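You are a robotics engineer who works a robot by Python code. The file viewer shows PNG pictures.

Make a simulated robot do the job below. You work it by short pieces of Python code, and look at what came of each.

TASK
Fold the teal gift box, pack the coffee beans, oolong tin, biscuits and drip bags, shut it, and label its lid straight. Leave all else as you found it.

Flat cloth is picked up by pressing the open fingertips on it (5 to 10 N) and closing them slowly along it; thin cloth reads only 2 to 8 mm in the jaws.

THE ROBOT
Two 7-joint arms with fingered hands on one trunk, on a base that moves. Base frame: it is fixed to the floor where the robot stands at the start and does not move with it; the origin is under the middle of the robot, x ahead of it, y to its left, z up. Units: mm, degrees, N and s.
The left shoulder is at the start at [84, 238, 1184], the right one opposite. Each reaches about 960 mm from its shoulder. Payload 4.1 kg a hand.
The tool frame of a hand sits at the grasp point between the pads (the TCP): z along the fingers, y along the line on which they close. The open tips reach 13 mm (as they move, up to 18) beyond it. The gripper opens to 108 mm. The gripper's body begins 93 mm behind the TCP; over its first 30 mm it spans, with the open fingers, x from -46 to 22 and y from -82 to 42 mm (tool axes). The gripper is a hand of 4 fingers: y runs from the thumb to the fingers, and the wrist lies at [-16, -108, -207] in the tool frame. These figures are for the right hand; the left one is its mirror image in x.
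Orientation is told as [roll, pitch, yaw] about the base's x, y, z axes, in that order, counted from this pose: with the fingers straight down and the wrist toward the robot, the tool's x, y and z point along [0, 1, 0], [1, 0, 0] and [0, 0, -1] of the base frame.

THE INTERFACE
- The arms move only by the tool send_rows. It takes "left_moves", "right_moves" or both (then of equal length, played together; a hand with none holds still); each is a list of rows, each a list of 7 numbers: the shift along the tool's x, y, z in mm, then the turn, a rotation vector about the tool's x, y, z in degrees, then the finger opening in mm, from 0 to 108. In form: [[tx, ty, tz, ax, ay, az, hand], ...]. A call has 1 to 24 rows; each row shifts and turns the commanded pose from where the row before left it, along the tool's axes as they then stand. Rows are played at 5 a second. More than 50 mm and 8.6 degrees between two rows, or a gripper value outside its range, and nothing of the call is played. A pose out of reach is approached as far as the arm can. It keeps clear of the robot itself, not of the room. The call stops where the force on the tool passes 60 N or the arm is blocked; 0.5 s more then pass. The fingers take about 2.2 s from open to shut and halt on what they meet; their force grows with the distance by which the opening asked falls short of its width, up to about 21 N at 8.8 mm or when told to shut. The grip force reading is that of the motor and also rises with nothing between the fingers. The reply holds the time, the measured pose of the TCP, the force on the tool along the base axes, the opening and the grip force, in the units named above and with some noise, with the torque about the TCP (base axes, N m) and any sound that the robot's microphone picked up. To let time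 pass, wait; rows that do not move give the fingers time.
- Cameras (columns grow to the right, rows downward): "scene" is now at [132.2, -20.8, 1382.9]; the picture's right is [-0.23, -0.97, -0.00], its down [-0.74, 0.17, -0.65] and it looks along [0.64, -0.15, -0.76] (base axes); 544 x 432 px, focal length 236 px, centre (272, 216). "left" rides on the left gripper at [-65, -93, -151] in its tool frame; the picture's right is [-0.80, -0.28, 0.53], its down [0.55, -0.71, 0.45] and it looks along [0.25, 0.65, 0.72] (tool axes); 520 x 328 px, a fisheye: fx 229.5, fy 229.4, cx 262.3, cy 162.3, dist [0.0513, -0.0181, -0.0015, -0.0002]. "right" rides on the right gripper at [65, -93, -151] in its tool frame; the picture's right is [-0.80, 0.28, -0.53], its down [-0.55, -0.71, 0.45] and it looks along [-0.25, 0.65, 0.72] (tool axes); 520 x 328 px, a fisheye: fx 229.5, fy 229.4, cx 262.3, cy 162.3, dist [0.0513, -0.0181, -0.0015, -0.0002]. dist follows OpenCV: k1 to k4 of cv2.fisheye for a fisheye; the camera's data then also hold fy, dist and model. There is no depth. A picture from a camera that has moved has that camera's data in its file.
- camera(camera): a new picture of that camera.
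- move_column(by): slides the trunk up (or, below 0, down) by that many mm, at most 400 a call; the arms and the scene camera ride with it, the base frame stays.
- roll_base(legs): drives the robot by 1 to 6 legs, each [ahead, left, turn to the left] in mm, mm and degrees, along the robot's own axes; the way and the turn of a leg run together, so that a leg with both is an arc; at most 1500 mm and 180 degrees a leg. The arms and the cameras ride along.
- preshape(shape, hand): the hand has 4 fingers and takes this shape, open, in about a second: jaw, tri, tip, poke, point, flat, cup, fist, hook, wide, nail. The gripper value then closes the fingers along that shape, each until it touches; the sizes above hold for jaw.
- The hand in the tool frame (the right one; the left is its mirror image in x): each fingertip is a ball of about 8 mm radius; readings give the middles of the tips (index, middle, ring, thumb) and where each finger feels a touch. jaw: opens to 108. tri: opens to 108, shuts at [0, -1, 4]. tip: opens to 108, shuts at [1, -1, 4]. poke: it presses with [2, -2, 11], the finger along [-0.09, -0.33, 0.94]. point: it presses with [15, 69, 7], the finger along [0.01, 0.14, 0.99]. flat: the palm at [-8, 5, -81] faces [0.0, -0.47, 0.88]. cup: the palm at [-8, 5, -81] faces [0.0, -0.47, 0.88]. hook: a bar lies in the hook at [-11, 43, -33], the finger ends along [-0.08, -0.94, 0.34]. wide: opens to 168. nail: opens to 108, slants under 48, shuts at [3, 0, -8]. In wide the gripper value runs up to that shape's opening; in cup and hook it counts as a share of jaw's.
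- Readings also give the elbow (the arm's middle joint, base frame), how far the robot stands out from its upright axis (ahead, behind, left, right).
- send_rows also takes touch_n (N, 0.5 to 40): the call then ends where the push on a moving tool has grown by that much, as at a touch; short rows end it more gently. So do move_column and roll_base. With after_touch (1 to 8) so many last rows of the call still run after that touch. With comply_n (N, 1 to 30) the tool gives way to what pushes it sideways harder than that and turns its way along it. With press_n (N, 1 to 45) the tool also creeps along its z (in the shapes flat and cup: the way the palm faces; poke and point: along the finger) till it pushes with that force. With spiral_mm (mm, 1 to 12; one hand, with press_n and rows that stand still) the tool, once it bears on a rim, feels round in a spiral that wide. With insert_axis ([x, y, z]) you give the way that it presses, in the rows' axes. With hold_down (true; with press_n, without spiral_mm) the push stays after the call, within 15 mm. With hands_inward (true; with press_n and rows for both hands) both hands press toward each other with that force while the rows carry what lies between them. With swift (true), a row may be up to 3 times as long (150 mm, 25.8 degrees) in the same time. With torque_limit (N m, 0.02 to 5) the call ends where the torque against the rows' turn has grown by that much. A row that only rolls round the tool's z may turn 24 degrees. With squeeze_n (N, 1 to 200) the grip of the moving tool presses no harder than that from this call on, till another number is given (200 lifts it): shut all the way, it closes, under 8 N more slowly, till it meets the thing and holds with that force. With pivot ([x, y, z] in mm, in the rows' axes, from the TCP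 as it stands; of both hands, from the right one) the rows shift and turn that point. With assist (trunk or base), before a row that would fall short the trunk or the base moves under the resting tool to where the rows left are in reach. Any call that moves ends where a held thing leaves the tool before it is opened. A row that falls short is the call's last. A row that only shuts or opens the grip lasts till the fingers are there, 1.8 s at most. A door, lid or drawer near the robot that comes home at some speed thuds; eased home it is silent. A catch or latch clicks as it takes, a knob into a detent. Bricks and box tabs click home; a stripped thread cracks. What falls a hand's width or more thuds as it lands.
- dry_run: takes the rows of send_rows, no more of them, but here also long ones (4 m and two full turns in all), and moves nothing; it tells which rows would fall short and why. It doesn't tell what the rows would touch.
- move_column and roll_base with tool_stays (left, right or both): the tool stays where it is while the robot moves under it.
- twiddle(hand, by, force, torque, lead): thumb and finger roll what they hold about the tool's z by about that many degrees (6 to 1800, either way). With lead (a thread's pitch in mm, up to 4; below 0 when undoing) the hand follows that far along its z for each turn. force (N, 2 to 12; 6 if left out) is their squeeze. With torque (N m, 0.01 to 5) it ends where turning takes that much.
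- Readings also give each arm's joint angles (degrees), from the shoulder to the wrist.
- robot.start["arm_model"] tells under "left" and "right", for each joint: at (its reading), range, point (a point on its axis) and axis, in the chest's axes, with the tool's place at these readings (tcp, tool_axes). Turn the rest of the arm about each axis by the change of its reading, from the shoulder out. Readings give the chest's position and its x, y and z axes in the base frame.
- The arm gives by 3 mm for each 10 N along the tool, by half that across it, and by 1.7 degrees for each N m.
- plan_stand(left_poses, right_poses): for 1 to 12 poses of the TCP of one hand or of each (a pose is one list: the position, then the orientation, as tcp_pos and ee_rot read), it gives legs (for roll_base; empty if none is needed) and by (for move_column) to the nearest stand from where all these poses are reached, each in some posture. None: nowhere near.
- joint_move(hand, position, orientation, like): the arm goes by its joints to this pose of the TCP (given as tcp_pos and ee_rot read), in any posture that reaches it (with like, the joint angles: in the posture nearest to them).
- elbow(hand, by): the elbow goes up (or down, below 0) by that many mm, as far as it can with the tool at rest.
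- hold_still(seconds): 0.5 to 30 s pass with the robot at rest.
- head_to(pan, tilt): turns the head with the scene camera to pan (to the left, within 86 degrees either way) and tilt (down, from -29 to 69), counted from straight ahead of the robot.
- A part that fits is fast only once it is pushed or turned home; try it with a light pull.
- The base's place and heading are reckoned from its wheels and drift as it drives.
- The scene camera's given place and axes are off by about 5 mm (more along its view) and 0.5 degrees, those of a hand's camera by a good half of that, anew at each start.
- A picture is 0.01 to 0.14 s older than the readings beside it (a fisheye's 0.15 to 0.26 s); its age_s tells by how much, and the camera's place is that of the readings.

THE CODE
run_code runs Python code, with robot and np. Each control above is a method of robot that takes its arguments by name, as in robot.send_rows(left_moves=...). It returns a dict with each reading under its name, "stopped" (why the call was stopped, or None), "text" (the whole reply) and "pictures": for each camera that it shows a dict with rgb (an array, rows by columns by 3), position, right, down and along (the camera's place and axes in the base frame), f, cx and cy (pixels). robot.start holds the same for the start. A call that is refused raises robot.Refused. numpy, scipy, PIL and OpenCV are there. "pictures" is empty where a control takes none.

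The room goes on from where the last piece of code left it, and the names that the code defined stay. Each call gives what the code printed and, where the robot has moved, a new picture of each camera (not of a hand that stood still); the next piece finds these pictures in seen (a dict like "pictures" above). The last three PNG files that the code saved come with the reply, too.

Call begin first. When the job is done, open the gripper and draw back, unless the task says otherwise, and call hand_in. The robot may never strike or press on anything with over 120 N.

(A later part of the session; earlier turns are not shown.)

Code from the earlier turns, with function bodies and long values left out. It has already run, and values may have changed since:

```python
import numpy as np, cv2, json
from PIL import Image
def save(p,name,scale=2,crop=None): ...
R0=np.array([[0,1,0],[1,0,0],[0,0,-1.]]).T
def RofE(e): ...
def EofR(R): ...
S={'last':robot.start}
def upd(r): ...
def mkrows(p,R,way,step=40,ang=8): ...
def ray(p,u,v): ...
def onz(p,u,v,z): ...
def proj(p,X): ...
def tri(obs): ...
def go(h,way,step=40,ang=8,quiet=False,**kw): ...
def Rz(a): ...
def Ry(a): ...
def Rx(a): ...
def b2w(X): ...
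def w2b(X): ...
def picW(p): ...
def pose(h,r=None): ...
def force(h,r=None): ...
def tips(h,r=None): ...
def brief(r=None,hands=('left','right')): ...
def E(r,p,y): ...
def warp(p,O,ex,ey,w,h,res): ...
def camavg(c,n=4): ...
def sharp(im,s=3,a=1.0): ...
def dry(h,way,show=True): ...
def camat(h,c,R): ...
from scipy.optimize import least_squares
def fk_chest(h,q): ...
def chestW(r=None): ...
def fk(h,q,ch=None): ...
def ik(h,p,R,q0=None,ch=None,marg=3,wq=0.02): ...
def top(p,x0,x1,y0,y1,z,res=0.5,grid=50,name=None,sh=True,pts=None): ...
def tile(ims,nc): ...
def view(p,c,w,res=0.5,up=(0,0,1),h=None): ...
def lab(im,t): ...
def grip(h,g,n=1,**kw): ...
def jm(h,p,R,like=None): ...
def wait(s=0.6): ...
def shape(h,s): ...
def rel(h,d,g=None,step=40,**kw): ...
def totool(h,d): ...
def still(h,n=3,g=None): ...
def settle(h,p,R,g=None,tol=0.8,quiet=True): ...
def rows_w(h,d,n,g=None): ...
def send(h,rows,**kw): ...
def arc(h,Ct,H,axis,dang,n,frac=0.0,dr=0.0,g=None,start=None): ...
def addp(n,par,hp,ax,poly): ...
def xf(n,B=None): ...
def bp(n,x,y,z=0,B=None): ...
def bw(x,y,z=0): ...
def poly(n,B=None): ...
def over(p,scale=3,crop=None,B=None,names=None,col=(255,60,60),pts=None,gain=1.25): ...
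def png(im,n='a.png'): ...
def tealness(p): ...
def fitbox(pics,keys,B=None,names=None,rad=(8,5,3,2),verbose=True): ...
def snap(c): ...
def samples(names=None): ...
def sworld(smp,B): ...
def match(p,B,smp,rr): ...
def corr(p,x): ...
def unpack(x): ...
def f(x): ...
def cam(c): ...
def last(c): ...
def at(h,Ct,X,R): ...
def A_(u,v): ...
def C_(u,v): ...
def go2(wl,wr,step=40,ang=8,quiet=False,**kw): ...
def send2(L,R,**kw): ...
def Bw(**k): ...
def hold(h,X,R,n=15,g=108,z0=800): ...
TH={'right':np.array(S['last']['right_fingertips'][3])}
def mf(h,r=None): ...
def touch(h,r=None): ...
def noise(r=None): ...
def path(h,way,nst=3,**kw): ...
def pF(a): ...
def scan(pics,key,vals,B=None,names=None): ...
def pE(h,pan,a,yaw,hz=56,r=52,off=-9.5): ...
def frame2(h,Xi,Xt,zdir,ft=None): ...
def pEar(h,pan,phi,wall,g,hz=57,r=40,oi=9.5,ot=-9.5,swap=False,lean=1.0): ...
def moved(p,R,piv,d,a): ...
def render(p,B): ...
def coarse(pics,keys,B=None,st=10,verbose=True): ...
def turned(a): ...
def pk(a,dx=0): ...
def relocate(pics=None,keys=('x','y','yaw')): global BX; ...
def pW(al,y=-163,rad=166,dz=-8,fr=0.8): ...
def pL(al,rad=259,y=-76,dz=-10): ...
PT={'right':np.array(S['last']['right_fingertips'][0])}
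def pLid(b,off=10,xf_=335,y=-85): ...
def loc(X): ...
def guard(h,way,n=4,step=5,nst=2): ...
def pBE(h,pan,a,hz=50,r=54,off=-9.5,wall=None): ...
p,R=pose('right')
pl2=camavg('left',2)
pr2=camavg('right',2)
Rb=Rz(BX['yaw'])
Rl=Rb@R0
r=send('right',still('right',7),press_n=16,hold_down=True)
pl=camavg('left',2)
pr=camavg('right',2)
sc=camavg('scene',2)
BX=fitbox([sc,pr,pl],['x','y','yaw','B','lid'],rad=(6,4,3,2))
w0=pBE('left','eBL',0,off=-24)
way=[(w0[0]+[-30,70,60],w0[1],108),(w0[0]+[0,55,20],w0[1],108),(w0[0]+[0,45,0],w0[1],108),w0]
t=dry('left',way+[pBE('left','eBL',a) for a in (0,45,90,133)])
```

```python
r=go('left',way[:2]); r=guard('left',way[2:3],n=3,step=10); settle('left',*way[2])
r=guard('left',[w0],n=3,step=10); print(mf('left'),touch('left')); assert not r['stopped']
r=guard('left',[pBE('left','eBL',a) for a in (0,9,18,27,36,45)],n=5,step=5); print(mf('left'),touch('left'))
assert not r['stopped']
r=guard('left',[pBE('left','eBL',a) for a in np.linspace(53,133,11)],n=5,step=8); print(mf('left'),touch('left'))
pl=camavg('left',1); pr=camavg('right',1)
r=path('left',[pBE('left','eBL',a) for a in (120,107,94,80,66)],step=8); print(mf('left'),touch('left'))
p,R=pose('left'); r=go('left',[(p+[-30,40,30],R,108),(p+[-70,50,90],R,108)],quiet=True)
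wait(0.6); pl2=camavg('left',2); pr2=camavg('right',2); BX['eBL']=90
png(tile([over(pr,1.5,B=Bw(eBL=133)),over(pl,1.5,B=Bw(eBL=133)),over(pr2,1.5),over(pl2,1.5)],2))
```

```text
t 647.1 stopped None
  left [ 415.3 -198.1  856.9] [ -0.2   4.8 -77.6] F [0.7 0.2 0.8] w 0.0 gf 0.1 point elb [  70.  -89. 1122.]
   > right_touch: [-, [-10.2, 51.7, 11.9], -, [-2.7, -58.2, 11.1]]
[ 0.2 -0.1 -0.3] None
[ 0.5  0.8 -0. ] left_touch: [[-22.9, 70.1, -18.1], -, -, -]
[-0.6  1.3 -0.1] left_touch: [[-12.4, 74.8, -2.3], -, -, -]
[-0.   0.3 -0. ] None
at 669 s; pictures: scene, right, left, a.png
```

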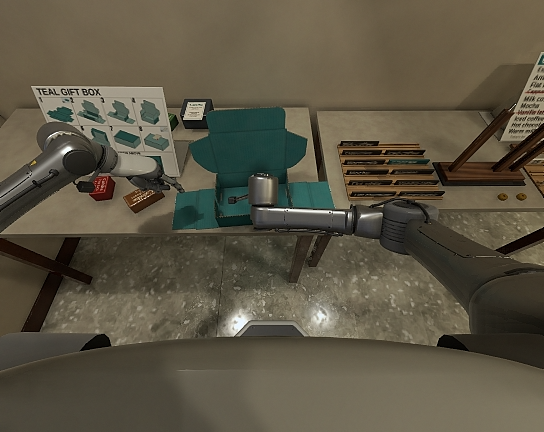

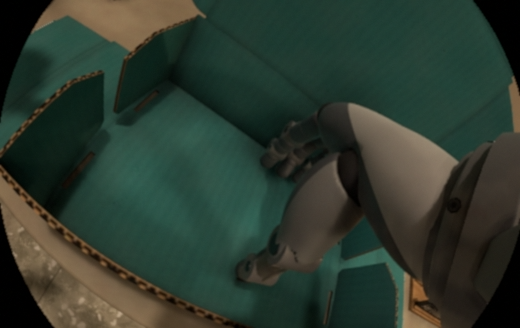

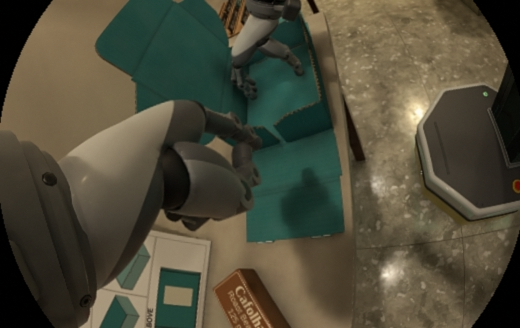

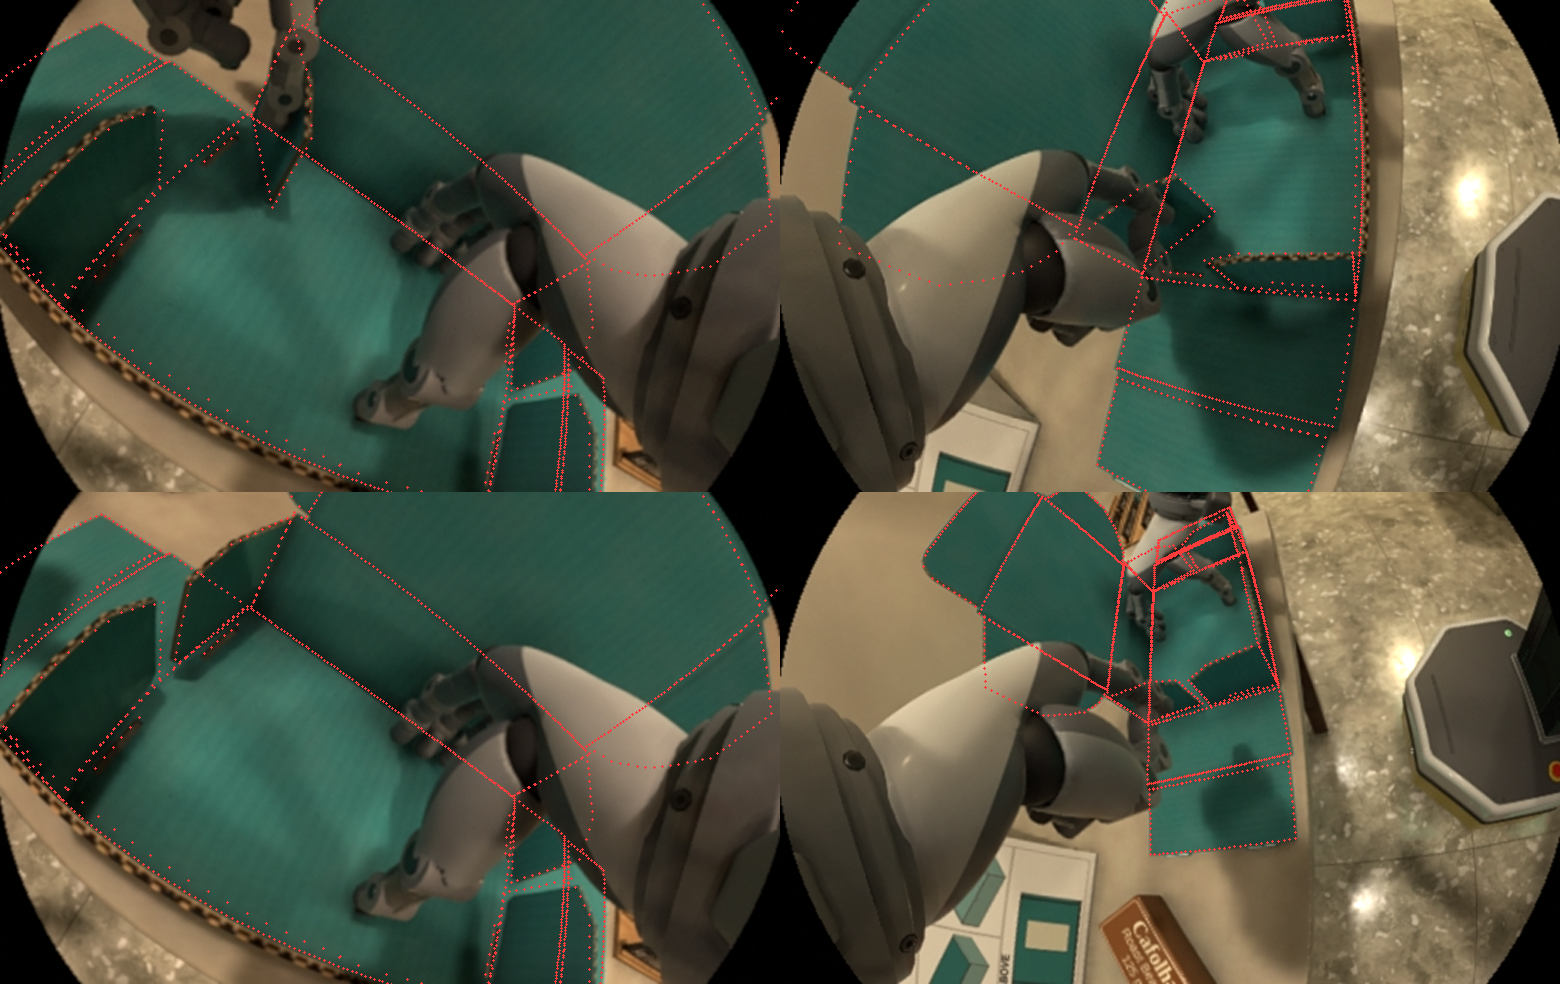

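```python
def unhold(h,up=95):
    Rb=Rz(BX['yaw'])
    rel(h,[0,0,11],step=4,quiet=True); rel(h,Rb@[-10,0,0],step=5,quiet=True); rel(h,[0,0,up],step=20,quiet=True)
def refit(keys=('x','y','yaw','B','lid','F'),rad=(6,4,3,2),names=None):
    global BX,pl,pr,sc
    pl=camavg('left',2); pr=camavg('right',2); sc=camavg('scene',2)
    BX=fitbox([sc,pr,pl],list(keys),rad=rad,names=names)
def holdin(h,y,n=18,x=5):
    Rl=Rz(BX['yaw'])@R0
    settle(h,bw(x-3,y,100),Rl,88)
    r=guard(h,[(bw(x-2,y,30),Rl,88),(bw(x,y,18),Rl,88)],n=3); assert not r['stopped']
    r=send(h,still(h,7),press_n=n,hold_down=True); brief(hands=(h,))
unhold('right'); Rb=Rz(BX['yaw'])
r=go('right',[(bw(-30,-180,135),Rb@E(0,0,30),88),(bw(-20,-330,150),Rb@E(0,-10,70),88)],quiet=True)
shape('left','jaw'); grip('left',88); shape('right','point')
r=go('left',[(bw(-30,200,130),Rb@E(0,0,-30),88),(bw(-3,45,110),Rb@R0,88)],quiet=True)
wait(0.5); refit(('x','y','yaw','B','lid','F','wR','wL'))
holdin('left',45,20)
Rb=Rz(BX['yaw']); Rp=Rb@E(0,-25,45)
def pWg(a,off=9.5): return at('right',PT['right'],bp('wR',256,-163,off,Bw(wR=a)),Rp),Rp,108
way=[pWg(BX['wR'],45),pWg(BX['wR'],14),pWg(0),pWg(-12),pWg(-24)]
t=dry('right',way); assert 'every row' in t
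r=go('right',way[:1]); r=guard('right',way[1:],n=4); print(mf('right'),touch('right'))
pr=camavg('right',1); sc=camavg('scene',2); B=coarse([sc,pr],['B','lid','wR'],B=Bw(wR=-10,B=82))
r=path('right',[pWg(0),pWg(10,40)],step=8)
wait(0.5); refit(('x','y','yaw','B','lid','F','wR','wL'))
```

```text
{'x': 318.5, 'y': -503.8, 'yaw': 4.2, 'B': 86.3, 'lid': -2.1, 'F': 89.8, 'wR': 14.3, 'wL': 1.6} n 609 med 0.54
t 691.0 stopped None
  left [ 322.4 -461.3  795.8] [-0.1 -0.8  4.2] F [-1.3  3.2 20.4] w 88.9 gf 2.6 jaw elb [ -45. -235.  951.]
   > left_touch: [[-13.8, 53.8, 13.4], [12.7, 49.7, 12.0], -, [3.0, -58.7, 11.1]]
every row is in reach
right fingertips at the last pose, as now bent (base frame): [[626.0, -479.0, 953.0], [614.0, -577.0, 977.0], [627.0, -587.0, 981.0], [613.0, -520.0, 965.0]]
t 693.4 stopped None
  right [ 342.3 -704.4  932.8] [  0.3 -24.9  49.3] F [-0.4 -1.5  0.3] w 0.0 gf 0.1 point elb [  130. -1010.  1361.]
   > left_touch: [[-12.2, 54.4, 11.4], [11.7, 49.0, 13.1], -, [3.0, -60.2, 11.1]]
[0.2 0.  0.2] None
coarse {'B': 77.5, 'lid': -2.9, 'wR': 8.9}
{'x': 318.3, 'y': -504.3, 'yaw': 4.4, 'B': 85.0, 'lid': -0.6, 'F': 90.1, 'wR': 11.9, 'wL': 1.2} n 561 med 0.49
at 700 s; pictures: scene, right, left
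```

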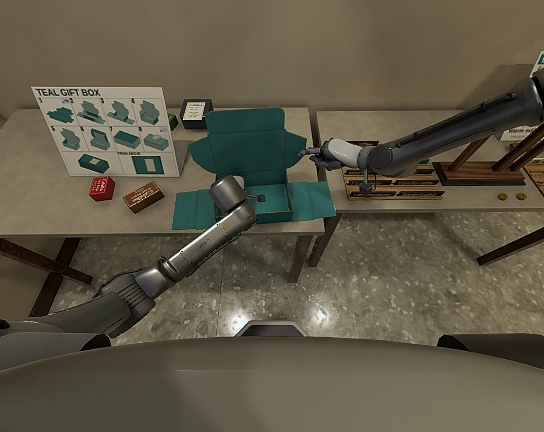

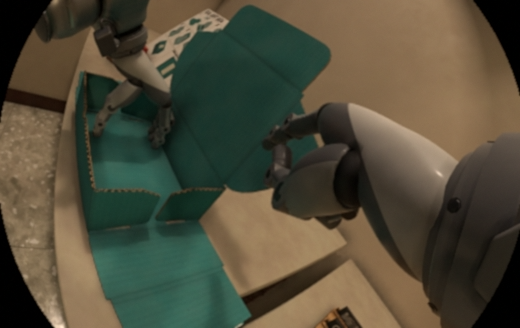

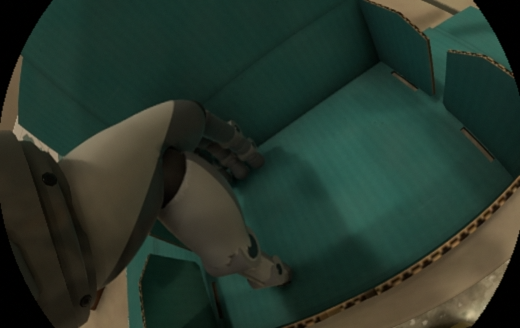

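```python
r=go('right',[(bw(-50,-330,150),Rb@E(0,-22,80),108)],quiet=True)
shape('right','nail'); grip('right',46); wait(0.5); TH['right']=np.array(S['last']['right_fingertips'][3])
def pS(h,a,x=-52,rad=141,dz=-9.0):
    s=1 if h=='left' else -1; Rb=Rz(BX['yaw'])
    X=bw(x,s*124.5,0)+Rb@Rx(s*a)@np.array([0,s*rad,dz]); R=Rb@E(0,-22*max(0,1-a/100),-s*90)
    return at(h,TH[h],X,R),R,46
w0=pS('right',0,rad=176,dz=-8)
t=dry('right',[(w0[0]+[0,0,60],w0[1],46),w0]+[pS('right',a) for a in (0,30,60,92)]); assert 'every row' in t
r=go('right',[(w0[0]+[0,0,60],w0[1],46),(w0[0]+[0,0,20],w0[1],46)]); settle('right',w0[0]+[0,0,12],w0[1])
r=guard('right',[w0],n=3,step=4); print(mf('right'),touch('right'),tips('right')[3])
r=guard('right',[pS('right',0)],n=4,step=4); print(mf('right'),touch('right')); assert not r['stopped']
a0=0
for a in (20,50,75):
    r=guard('right',[pS('right',x) for x in np.arange(a0+5,a+1,5)],n=6,step=10,nst=3); a0=a; print(a,mf('right'),touch('right'))
    if r['stopped'] or touch('right') is None: break
pl=camavg('left',2); pr=camavg('right',2); B=Bw(oR=a0-8,sR=5,iR=5)
png(tile([over(pr,1.5,B=B),over(pl,1.5,B=B)],2))
```

```text
every row is in reach
right fingertips at the last pose, as now bent (base frame): [[443.0, -463.0, 923.0], [466.0, -491.0, 964.0], [484.0, -488.0, 973.0], [469.0, -518.0, 922.0]]
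t 706.7 stopped None
  right [ 287.9 -778.8  796.2] [  0.1 -22.   94.4] F [0.  0.1 0.5] w 46.8 gf 0.0 nail elb [  107. -1021.  1208.]
   > left_touch: [[-11.9, 54.3, 12.3], [11.5, 51.1, 12.3], -, [2.6, -60.3, 11.4]]
[-0.3  0.4 -0.5] None [ 289.92 -808.46  773.47]
[ 0.3 -2.7 -0.2] right_touch: [-, -, -, [-2.9, -44.1, -25.0]]
20 [-0.4 -0.8 -0.5] right_touch: [-, -, -, [-1.5, -25.8, -14.0]]
50 [-0.4 -0.2 -0.7] right_touch: [-, -, -, [-1.8, -23.9, -12.3]]
75 [ 0.2 -0.7 -0.7] right_touch: [-, -, -, [-2.1, -24.4, -10.3]]
at 722 s; pictures: scene, right, a.png
```

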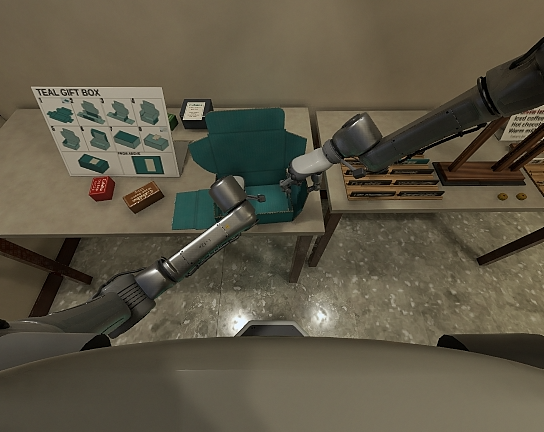

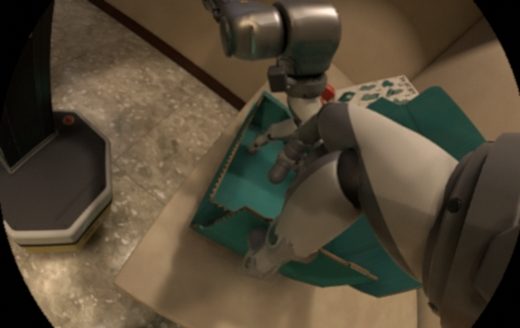

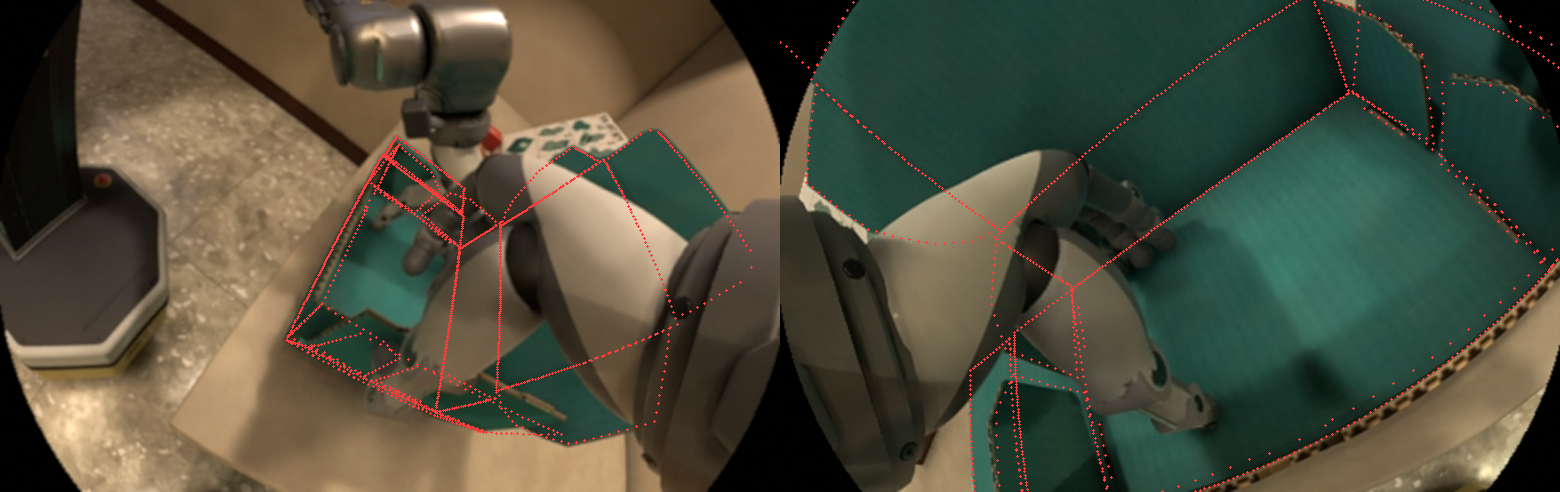

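```python
def big(p,s=3,crop=None,gain=1.5):
    im=np.clip(np.asarray(p['rgb']).astype(float)*gain,0,255).astype(np.uint8)
    if crop: im=im[crop[1]:crop[3],crop[0]:crop[2]]
    return cv2.resize(im,None,fx=s,fy=s,interpolation=cv2.INTER_CUBIC)
sc=camavg('scene',4)
print(loc(tips('right')[3]))
png(tile([big(pr,4,(170,150,400,310)),big(sc,8,(250,160,340,240))],2))
```

```text
[ -51.2 -169.8  133.9]
at 722 s; pictures: a.png
```

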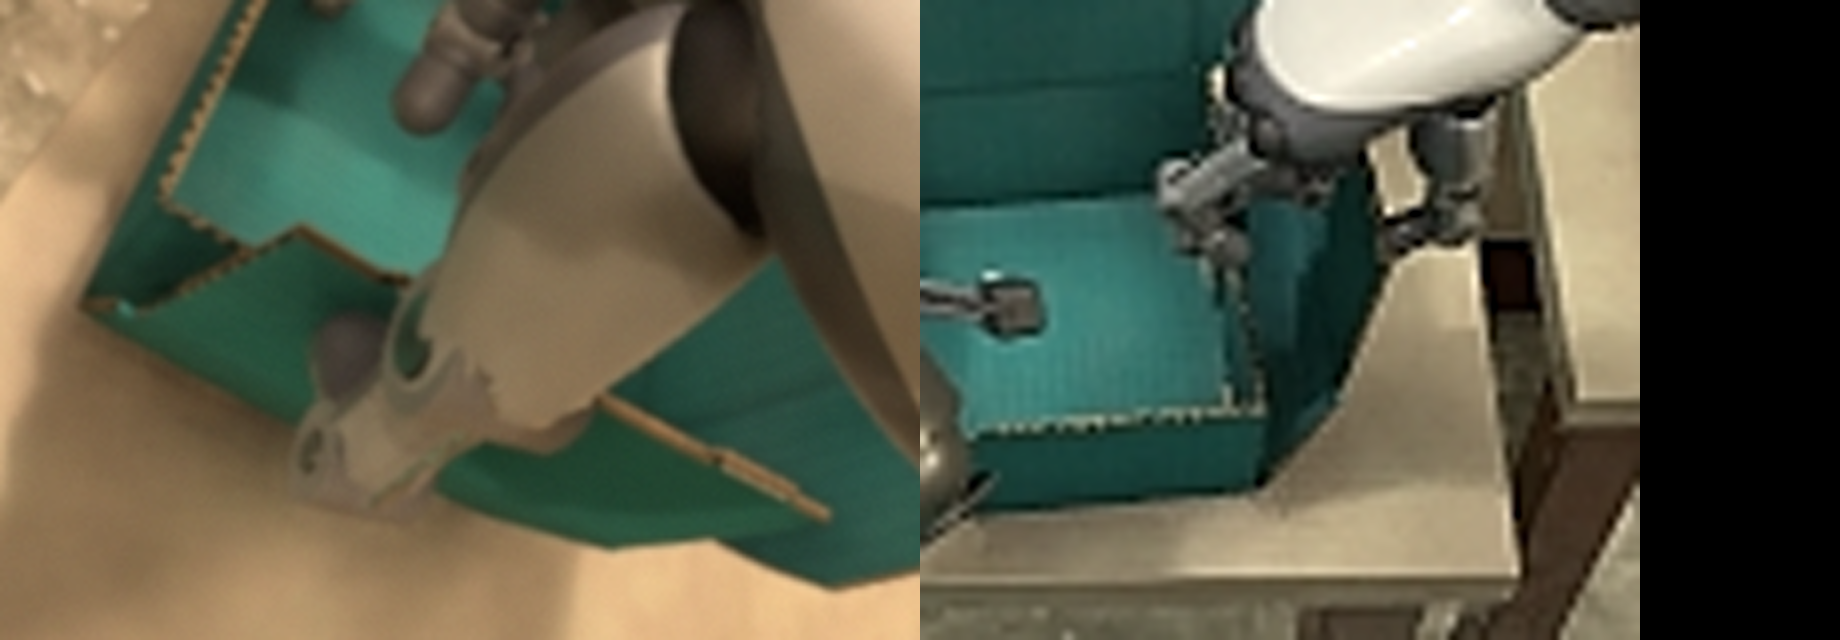

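```python
def fitpts(obs,keys,B=None,tie=None,verbose=True):
    """obs: (pic,panel,x,y,u,v); tie: {key:otherkey}"""
    B=dict(B or BX)
    def mk(x):
        B2={**B,**dict(zip(keys,[float(v) for v in x]))}
        for k,o in (tie or {}).items(): B2[k]=B2[o]
        return B2
    def f(x):
        B2=mk(x); return np.concatenate([proj(p,bp(n,a,b,0,B2))[0]-[u,v] for p,n,a,b,u,v in obs])
    s=least_squares(f,[B[k] for k in keys]); B2=mk(s.x)
    if verbose: print({k:round(B2[k],1) for k in keys},s.fun.round(1))
    return B2
B=fitpts([(pr,'iR',-75,-279,245.3,206.6),(pr,'iR',75,-279,376.6,278.6),(pr,'oR',-80.5,-199.5,199.6,228.3),(pr,'oR',80.5,-199.5,322.6,286.6)],['oR','sR'],B=Bw(oR=60,sR=20,iR=20),tie={'iR':'sR'})
png(tile([over(pr,3,(150,130,420,320),B=B),over(pl,1.5,B=B)],2))
```

```text
{'oR': 67.8, 'sR': 8.4} [ 0.9  0.7 -0.9 -0.6  2.1  0.4 -0.7  0.4]
at 722 s; pictures: a.png
```

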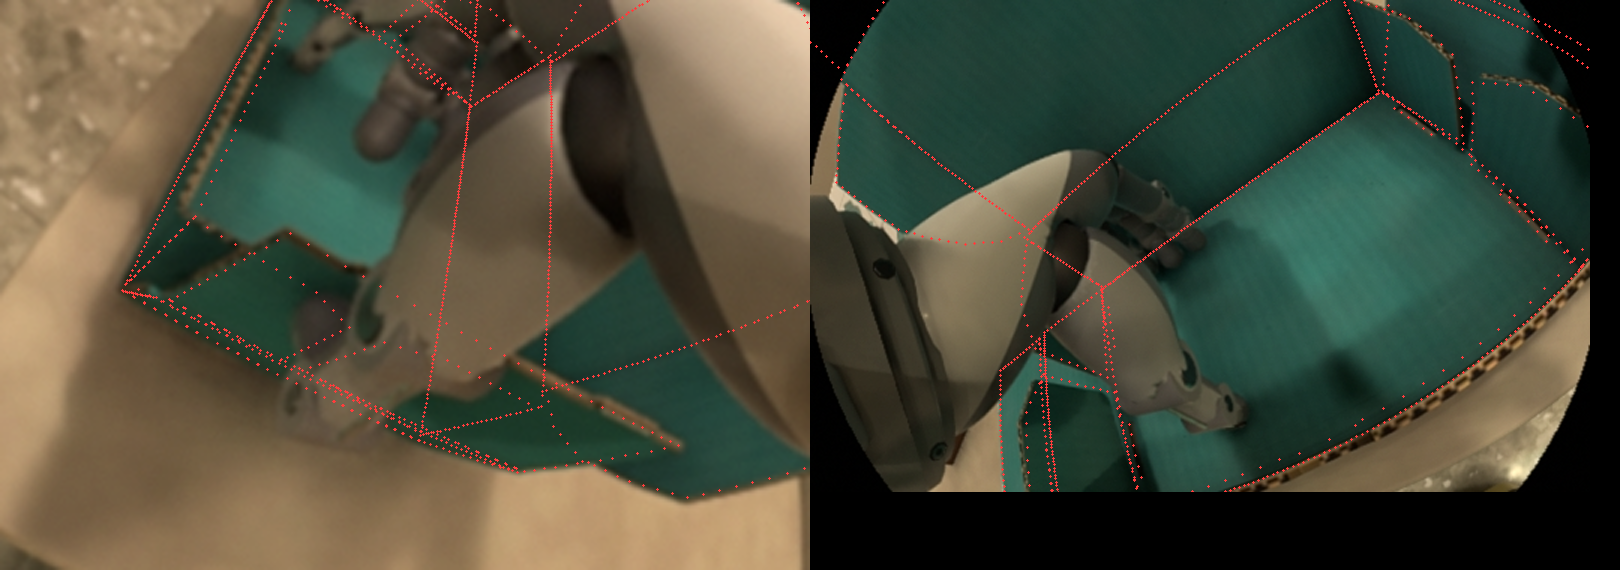

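```python
BX['F']=88
def side(h,o,roll):
    n='L' if h=='left' else 'R'; return Bw(**{'o'+n:o,'s'+n:roll/2,'i'+n:roll/2})
def pT(h,o,roll,x=-52,yf=264,pit=None):
    s=1 if h=='left' else -1; n='L' if h=='left' else 'R'
    pit=np.interp(o+roll,[0,100,180],[-22,0,15]) if pit is None else pit
    R=Rz(BX['yaw'])@E(0,pit,-s*90)
    return at(h,TH[h],bp('i'+n,x,s*yf,-9.3,side(h,o,roll)),R),R,46
for seg in ([(75,17),(82,17),(90,17)],[(90,25),(90,35),(90,45)],[(90,55),(90,65),(90,80)]):
    r=guard('right',[pT('right',*q) for q in seg],n=7,step=8,nst=3); print(seg[-1],mf('right'),touch('right'),mf('left'))
    if r['stopped']: break
pl=camavg('left',2); pr=camavg('right',2); B=side('right',*seg[-1])
png(tile([over(pr,1.5,B=B),over(pl,1.5,B=B)],2))
```

```text
(90, 17) [-0.  -0.8 -0.6] right_touch: [-, -, -, [-1.7, -24.0, -6.7]] [-0.1  0.7 19.8]
(90, 45) [ 0.8 -2.4  1.2] right_touch: [-, -, -, [-7.1, -25.5, -0.3]] [ 0.1  0.7 19.7]
(90, 80) [0.4 0.  1.7] right_touch: [-, -, -, [4.0, -27.3, 0.8]] [-1.  -0.1 19.8]
at 730 s; pictures: scene, right, a.png
```

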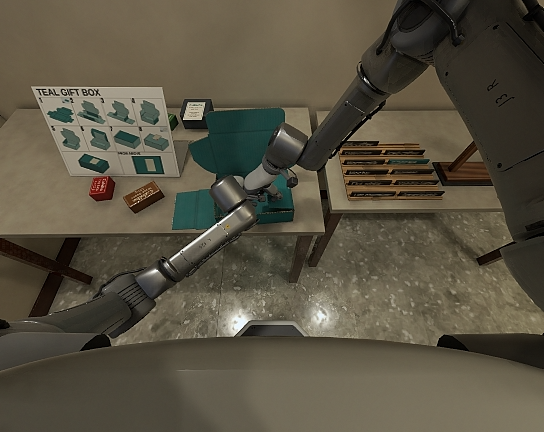

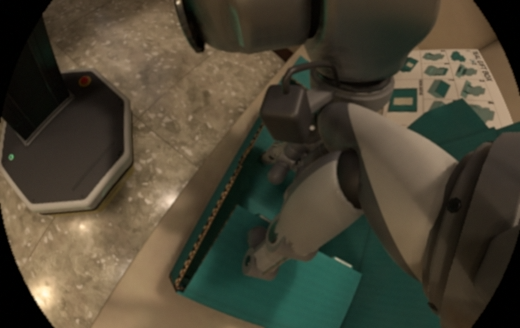

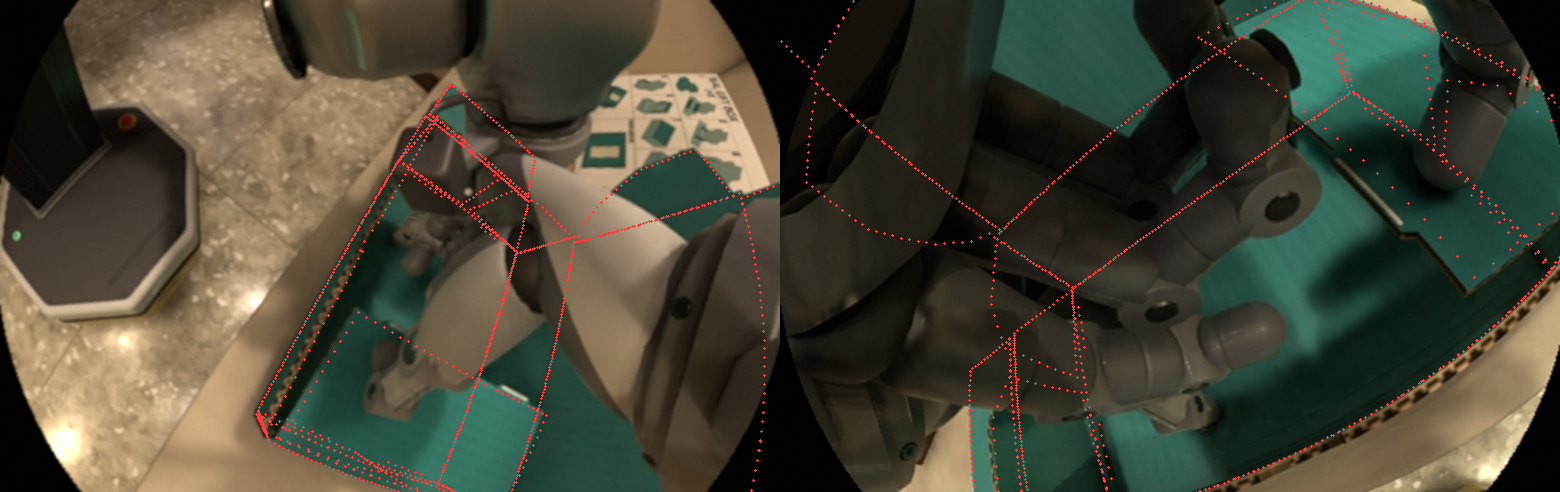

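```python
r=path('right',[pT('right',*q,pit=pt) for *q,pt in [(90,65,6),(88,50,2),(80,42,-3),(70,36,-8),(60,30,-12)]],step=8); print(mf('right'),touch('right'))
r=path('right',[pT('right',*q,pit=pt) for *q,pt in [(52,26,-14),(44,22,-16),(36,18,-18)]],step=8); print(mf('right'),touch('right'))
p,R=pose('right')
r=guard('right',[(p+[0,-10,15],R,46),(p+[0,-25,60],R,46)],n=3,step=10); print(mf('right'),touch('right'))
r=go('right',[(bw(-40,-330,150),Rz(BX['yaw'])@E(0,-15,75),46)])
r=upd(robot.elbow(hand='right',by=-200)); brief(hands=('right',)); print(r['right_joint angles'])
wait(0.6); pl=camavg('left',2); pr=camavg('right',2); sc=camavg('scene',2)
png(tile([big(pr,2),big(sc,6,(240,150,360,250))],2))
```

```text
[-0.6 -0.  -0.2] None
[ 0.1 -0.6  2.3] right_touch: [-, [-13.3, 26.4, -24.4], -, -]
[-0.  -0.1  0. ] None
t 741.0 stopped None
  right [ 306.2 -839.4  930.5] [  0.2 -14.9  79.2] F [-0.1  0.4 -0.4] w 46.2 gf 0.0 nail elb [   61. -1086.  1335.]
   > left_touch: [[-11.9, 55.3, 12.7], [11.6, 51.1, 13.0], -, [3.4, -60.5, 10.2]]
t 743.0 stopped None
  right [ 306.4 -839.4  930.6] [  0.2 -15.2  79.2] F [-0.3  0.1 -0.4] w 45.9 gf 0.1 nail elb [  -22. -1097.  1146.]
   > left_touch: [[-11.7, 55.4, 11.3], [12.2, 51.0, 12.7], -, [3.1, -60.7, 9.1]]
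[32.1, 59.0, -43.3, 77.7, -58.1, 60.3, 95.9]
at 744 s; pictures: scene, right
```

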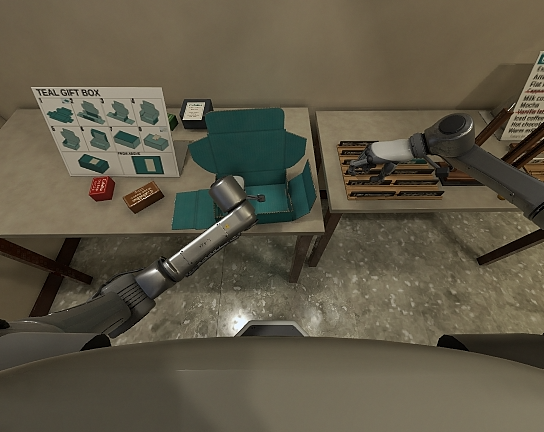

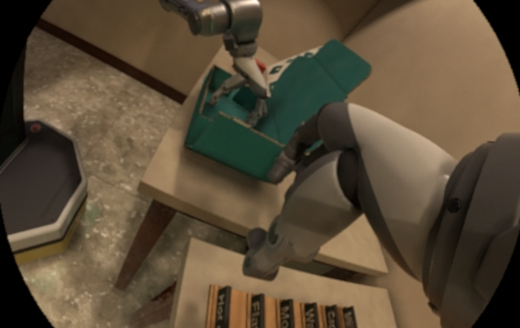

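```python
B=coarse([sc,pr],['oR','sR'],B=side('right',45,36))
png(tile([big(pr,4,(160,50,340,210)),over(pr,4,(160,50,340,210),B=B),big(sc,6,(250,140,350,240))],3),'c.png')
```

```text
coarse {'oR': 43.9, 'sR': 22.0}
at 744 s; pictures: none, as the robot has not moved
```

```python
def png(im,n='a.png'):
    s=min(1,1900/max(im.shape[:2]))
    if s<1: im=cv2.resize(im,None,fx=s,fy=s,interpolation=cv2.INTER_AREA)
    Image.fromarray(im).save(n)
png(tile([big(pr,3.5,(160,50,340,210)),over(pr,3.5,(160,50,340,210),B=B),over(sc,6,(250,140,350,240),B=B)],3),'c.png')
```

```text
at 744 s; pictures: c.png
```

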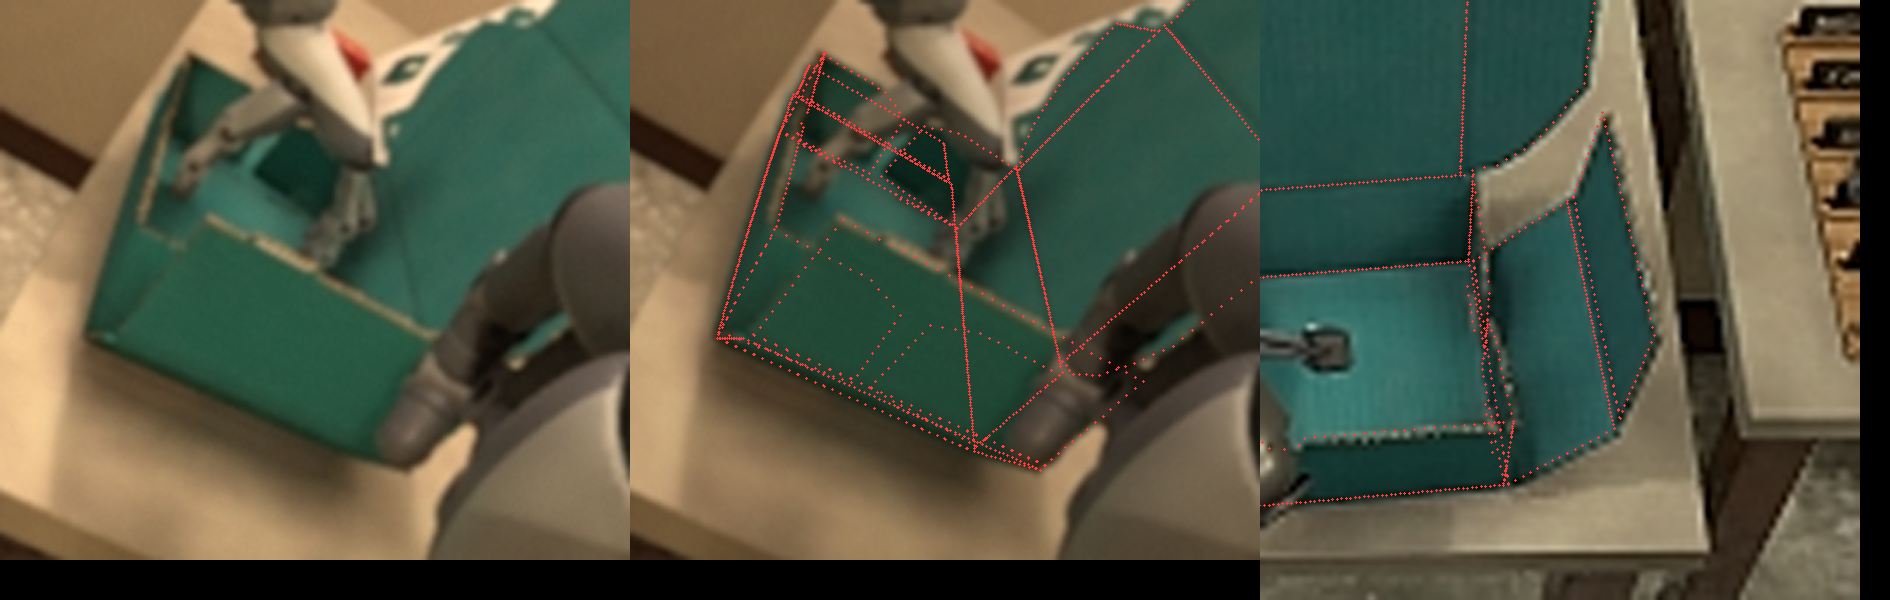

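```python
BX.update(oR=44,sR=21,iR=21)
shape('right','jaw'); grip('right',60); wait(0.5); print(S['last']['right_fingertips'])
def pJ(h,o,roll,off=9.5,w=None,x0=0):
    s=1 if h=='left' else -1; n='L' if h=='left' else 'R'; B=side(h,o,roll); Rb=Rz(BX['yaw'])
    r_=np.interp(roll,[0,135,180],[50,50,42])
    Xf=Rb.T@(bp('i'+n,0,s*(206.5+r_),-off,B)-bw(0,0)); f=np.array([-s*Xf[1],Xf[2]])   # (inward, up)
    if w is None:
        d=75.; yt=-134.
        dy=f[0]-yt
        if dy<d*np.cos(np.radians(45)): pit=45.
        else:
            ht=np.interp(roll,[60,90,135,180],[61,55,45,37])
            if roll<=112: pit=np.degrees(np.arccos(min(1,dy/d)))
            else: pit=np.degrees(np.arctan2(f[1]-ht,dy)); d=np.hypot(f[1]-ht,dy)
    R=Rb@E(0,-pit,-s*90)
    Xw=bw(x0,Xf[1],Xf[2]); g=d-15
    return at(h,[s*9.5,d/2,4],Xw,R),R,float(g)
seq=[(44,42),(60,52),(75,56),(90,60),(90,75),(90,90),(90,100),(90,110),(90,120),(90,135),(90,150),(90,165),(90,180)]
for q in seq:
    w_=pJ('right',*q); print(q,loc(w_[0]),EofR(Rz(-90-BX['yaw'])@w_[1]).round(0),round(w_[2],1))
w0=pJ('right',44,42,off=30)
t=dry('right',[(w0[0]+[0,-30,20],w0[1],60),w0]+[pJ('right',*q) for q in seq])
```

```text
[[7.8, 37.5, 3.0], [-10.3, 37.3, 4.1], [-27.0, 38.8, -0.7], [-3.9, -37.6, 3.0]]
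(44, 42) [  -9.5 -223.7   84. ] [  0. -45.  -0.] 60.0
(60, 52) [  -9.5 -181.9   98.2] [  0. -45.  -0.] 60.0
(75, 56) [  -9.5 -146.    99.5] [  0. -45.  -0.] 60.0
(90, 60) [  -9.5 -111.8   90.6] [  0. -45.  -0.] 60.0
(90, 75) [  -9.5 -106.6   83.1] [  0. -37.  -0.] 60.0
(90, 90) [  -9.5 -103.8   73.7] [ -0. -31.  -0.] 60.0
(90, 100) [  -9.5 -103.    65.6] [ -0. -29.  -0.] 60.0
(90, 110) [  -9.5 -103.2   56. ] [ -0. -29.  -0.] 60.0
(90, 120) [  -9.5 -103.    58.9] [  0. -12.  -0.] 50.0
(90, 135) [  -9.5 -105.3   51. ] [ 0. -4. -0.] 43.2
(90, 150) [  -9.5 -115.2   16.9] [  0. -45.  -0.] 60.0
(90, 165) [  -9.5 -126.2   11.5] [  0. -45.  -0.] 60.0
(90, 180) [  -9.5 -137.3    9.3] [  0. -45.  -0.] 60.0
every row is in reach
right fingertips at the last pose, as now bent (base frame): [[486.0, -482.0, 814.0], [503.0, -475.0, 813.0], [520.0, -471.0, 817.0], [519.0, -527.0, 761.0]]
at 747 s; pictures: scene, right
```

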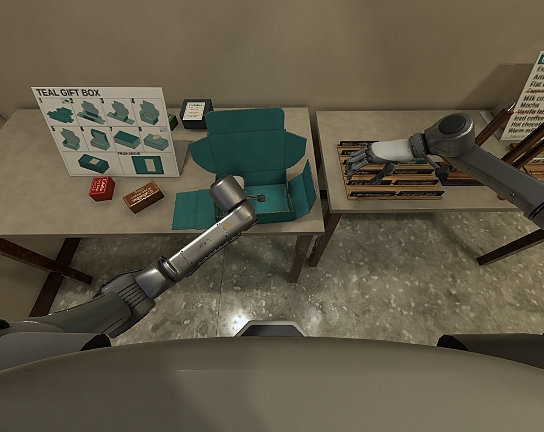

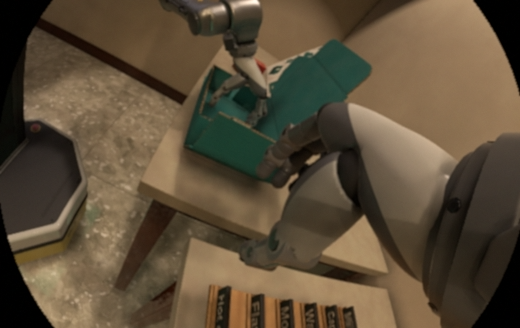

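```python
def pJ(h,o,roll,off=9.5,x0=0,yt=-134.):
    s=1 if h=='left' else -1; n='L' if h=='left' else 'R'; B=side(h,o,roll); Rb=Rz(BX['yaw'])
    r_=np.interp(roll,[0,135,180],[50,50,42])
    Xf=Rb.T@(bp('i'+n,0,s*(206.5+r_),-off,B)-bw(0,0)); f=np.array([-s*Xf[1],Xf[2]]); dy=f[0]-yt; d=75.
    if roll<=90: pit=min(45.,np.degrees(np.arccos(np.clip(dy/d,-1,1))))
    else:
        pit=np.interp(roll,[90,105,120,135,160,180],[31,22,13,6,0,0]); d=dy/np.cos(np.radians(pit))
    R=Rb@E(0,-pit,-s*90)
    return at(h,[s*9.5,d/2,4],bw(x0,Xf[1],Xf[2]),R),R,float(max(0,d-15))
seq=[(44,42),(60,52),(75,56),(90,60),(90,75),(90,90),(90,105),(90,120),(90,135),(90,150),(90,165),(90,180)]
for q in seq:
    w_=pJ('right',*q); print(q,loc(w_[0]),EofR(Rz(-90-BX['yaw'])@w_[1]).round(0),round(w_[2],1))
w0=pJ('right',44,42,off=30)
t=dry('right',[(w0[0]+[0,-30,20],w0[1],60),w0]+[pJ('right',*q) for q in seq]); assert 'every row' in t
r=go('right',[(w0[0]+[0,-30,20],w0[1],60),w0]); settle('right',*w0)
for seg in (seq[:4],seq[4:7]):
    r=guard('right',[pJ('right',*q) for q in seg],n=8,step=6,nst=3); print(seg[-1],mf('right'),touch('right'),mf('left'))
    if r['stopped']: break
pl=camavg('left',2); pr=camavg('right',2); B=side('right',*seg[-1])
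png(tile([over(pr,1.5,B=B),over(pl,1.5,B=B)],2))
```

```text
(44, 42) [  -9.5 -223.7   84. ] [  0. -45.  -0.] 60.0
(60, 52) [  -9.5 -181.9   98.2] [  0. -45.  -0.] 60.0
(75, 56) [  -9.5 -146.    99.5] [  0. -45.  -0.] 60.0
(90, 60) [  -9.5 -111.8   90.6] [  0. -45.  -0.] 60.0
(90, 75) [  -9.5 -106.6   83.1] [  0. -37.  -0.] 60.0
(90, 90) [  -9.5 -103.8   73.7] [ -0. -31.  -0.] 60.0
(90, 105) [  -9.5 -102.6   65.9] [ -0. -22.  -0.] 56.0
(90, 120) [  -9.5 -103.1   58.3] [ -0. -13.  -0.] 50.3
(90, 135) [  -9.5 -105.4   50. ] [-0. -6. -0.] 43.4
(90, 150) [  -9.5 -110.1   43.6] [-0. -2. -0.] 33.2
(90, 165) [  -9.5 -115.4   39.2] [ 0.  0. -0.] 22.2
(90, 180) [  -9.5 -121.    37. ] [ 0.  0. -0.] 11.0
every row is in reach
right fingertips at the last pose, as now bent (base frame): [[477.0, -459.0, 813.0], [494.0, -453.0, 813.0], [509.0, -445.0, 817.0], [518.0, -524.0, 815.0]]
t 748.6 stopped None
  right [ 325.8 -748.2  864.2] [  0.1 -45.   94.3] F [ 0.7 -0.8  0.5] w 59.9 gf 0.0 jaw elb [  45. -965. 1051.]
   > left_touch: [[-12.0, 55.3, 12.1], [12.3, 51.0, 11.1], -, [2.7, -60.0, 9.5]]
(90, 60) [-0.1 -0.7  0.8] right_touch: [-, [-16.4, 38.1, 12.8], -, -] [-0.1  0.7 19.6]
(90, 105) [-0.8 -3.8  4.1] right_touch: [[7.9, 30.7, 10.7], [-6.8, 36.1, 13.1], -, [-4.7, -31.2, 6.0]] [-0.4  1.5 19.6]
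at 760 s; pictures: scene, right, a.png
```

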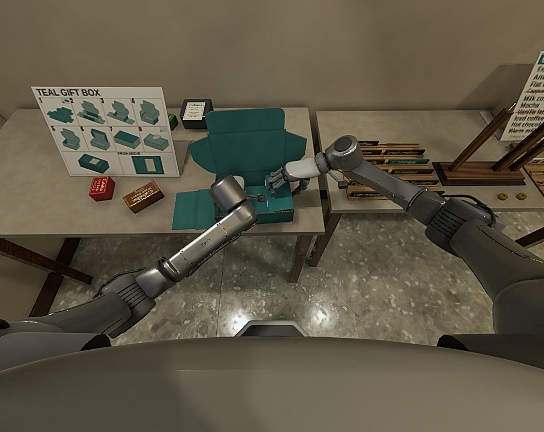

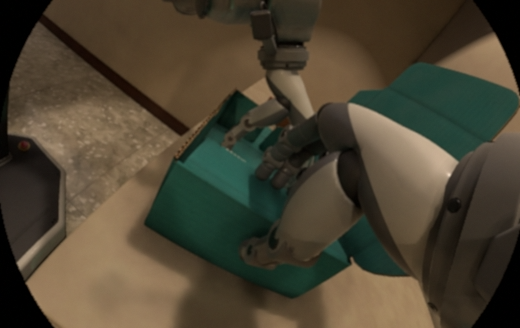

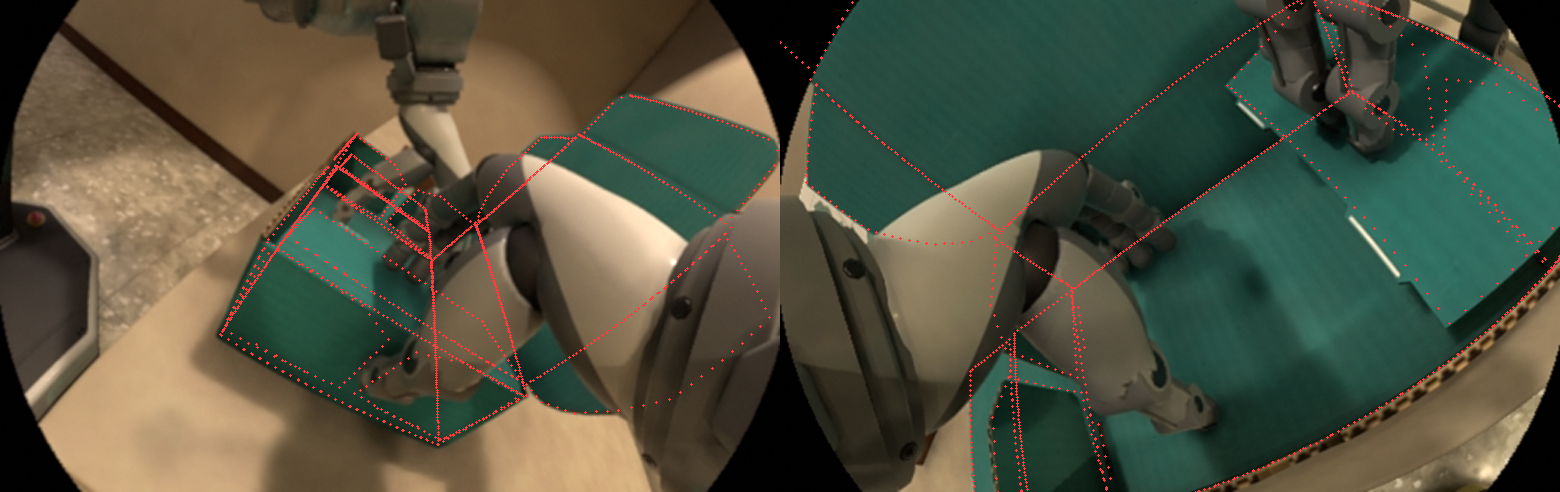

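```python
for seg in ([(90,113),(90,121),(90,129),(90,136)],[(90,143),(90,150),(90,157)]):
    r=guard('right',[pJ('right',*q) for q in seg],n=10,step=8,nst=3); print(seg[-1],mf('right'),touch('right'),r['right_gripper_width'],r['right_grip_force'],mf('left'))
    if r['stopped']: break
pl=camavg('left',2); pr=camavg('right',2); B=side('right',*seg[-1])
png(tile([over(pr,1.5,B=B),over(pl,1.5,B=B),big(pl,3,(260,0,520,200))],2))
```

```text
(90, 136) [ 1.8 -0.9  3. ] right_touch: [[8.1, 22.9, 7.7], [-5.6, 26.0, 12.4], -, [-1.0, -22.7, 3.7]] 42.6 2.9 [-0.3  0.7 19.6]
(90, 157) [ 0.6 -6.6  5.6] right_touch: [[8.8, 11.7, 6.3], -, -, [-0.8, -14.8, 1.7]] 28.2 5.4 [-0.4  1.6 19.2]
at 764 s; pictures: scene, right, a.png
```

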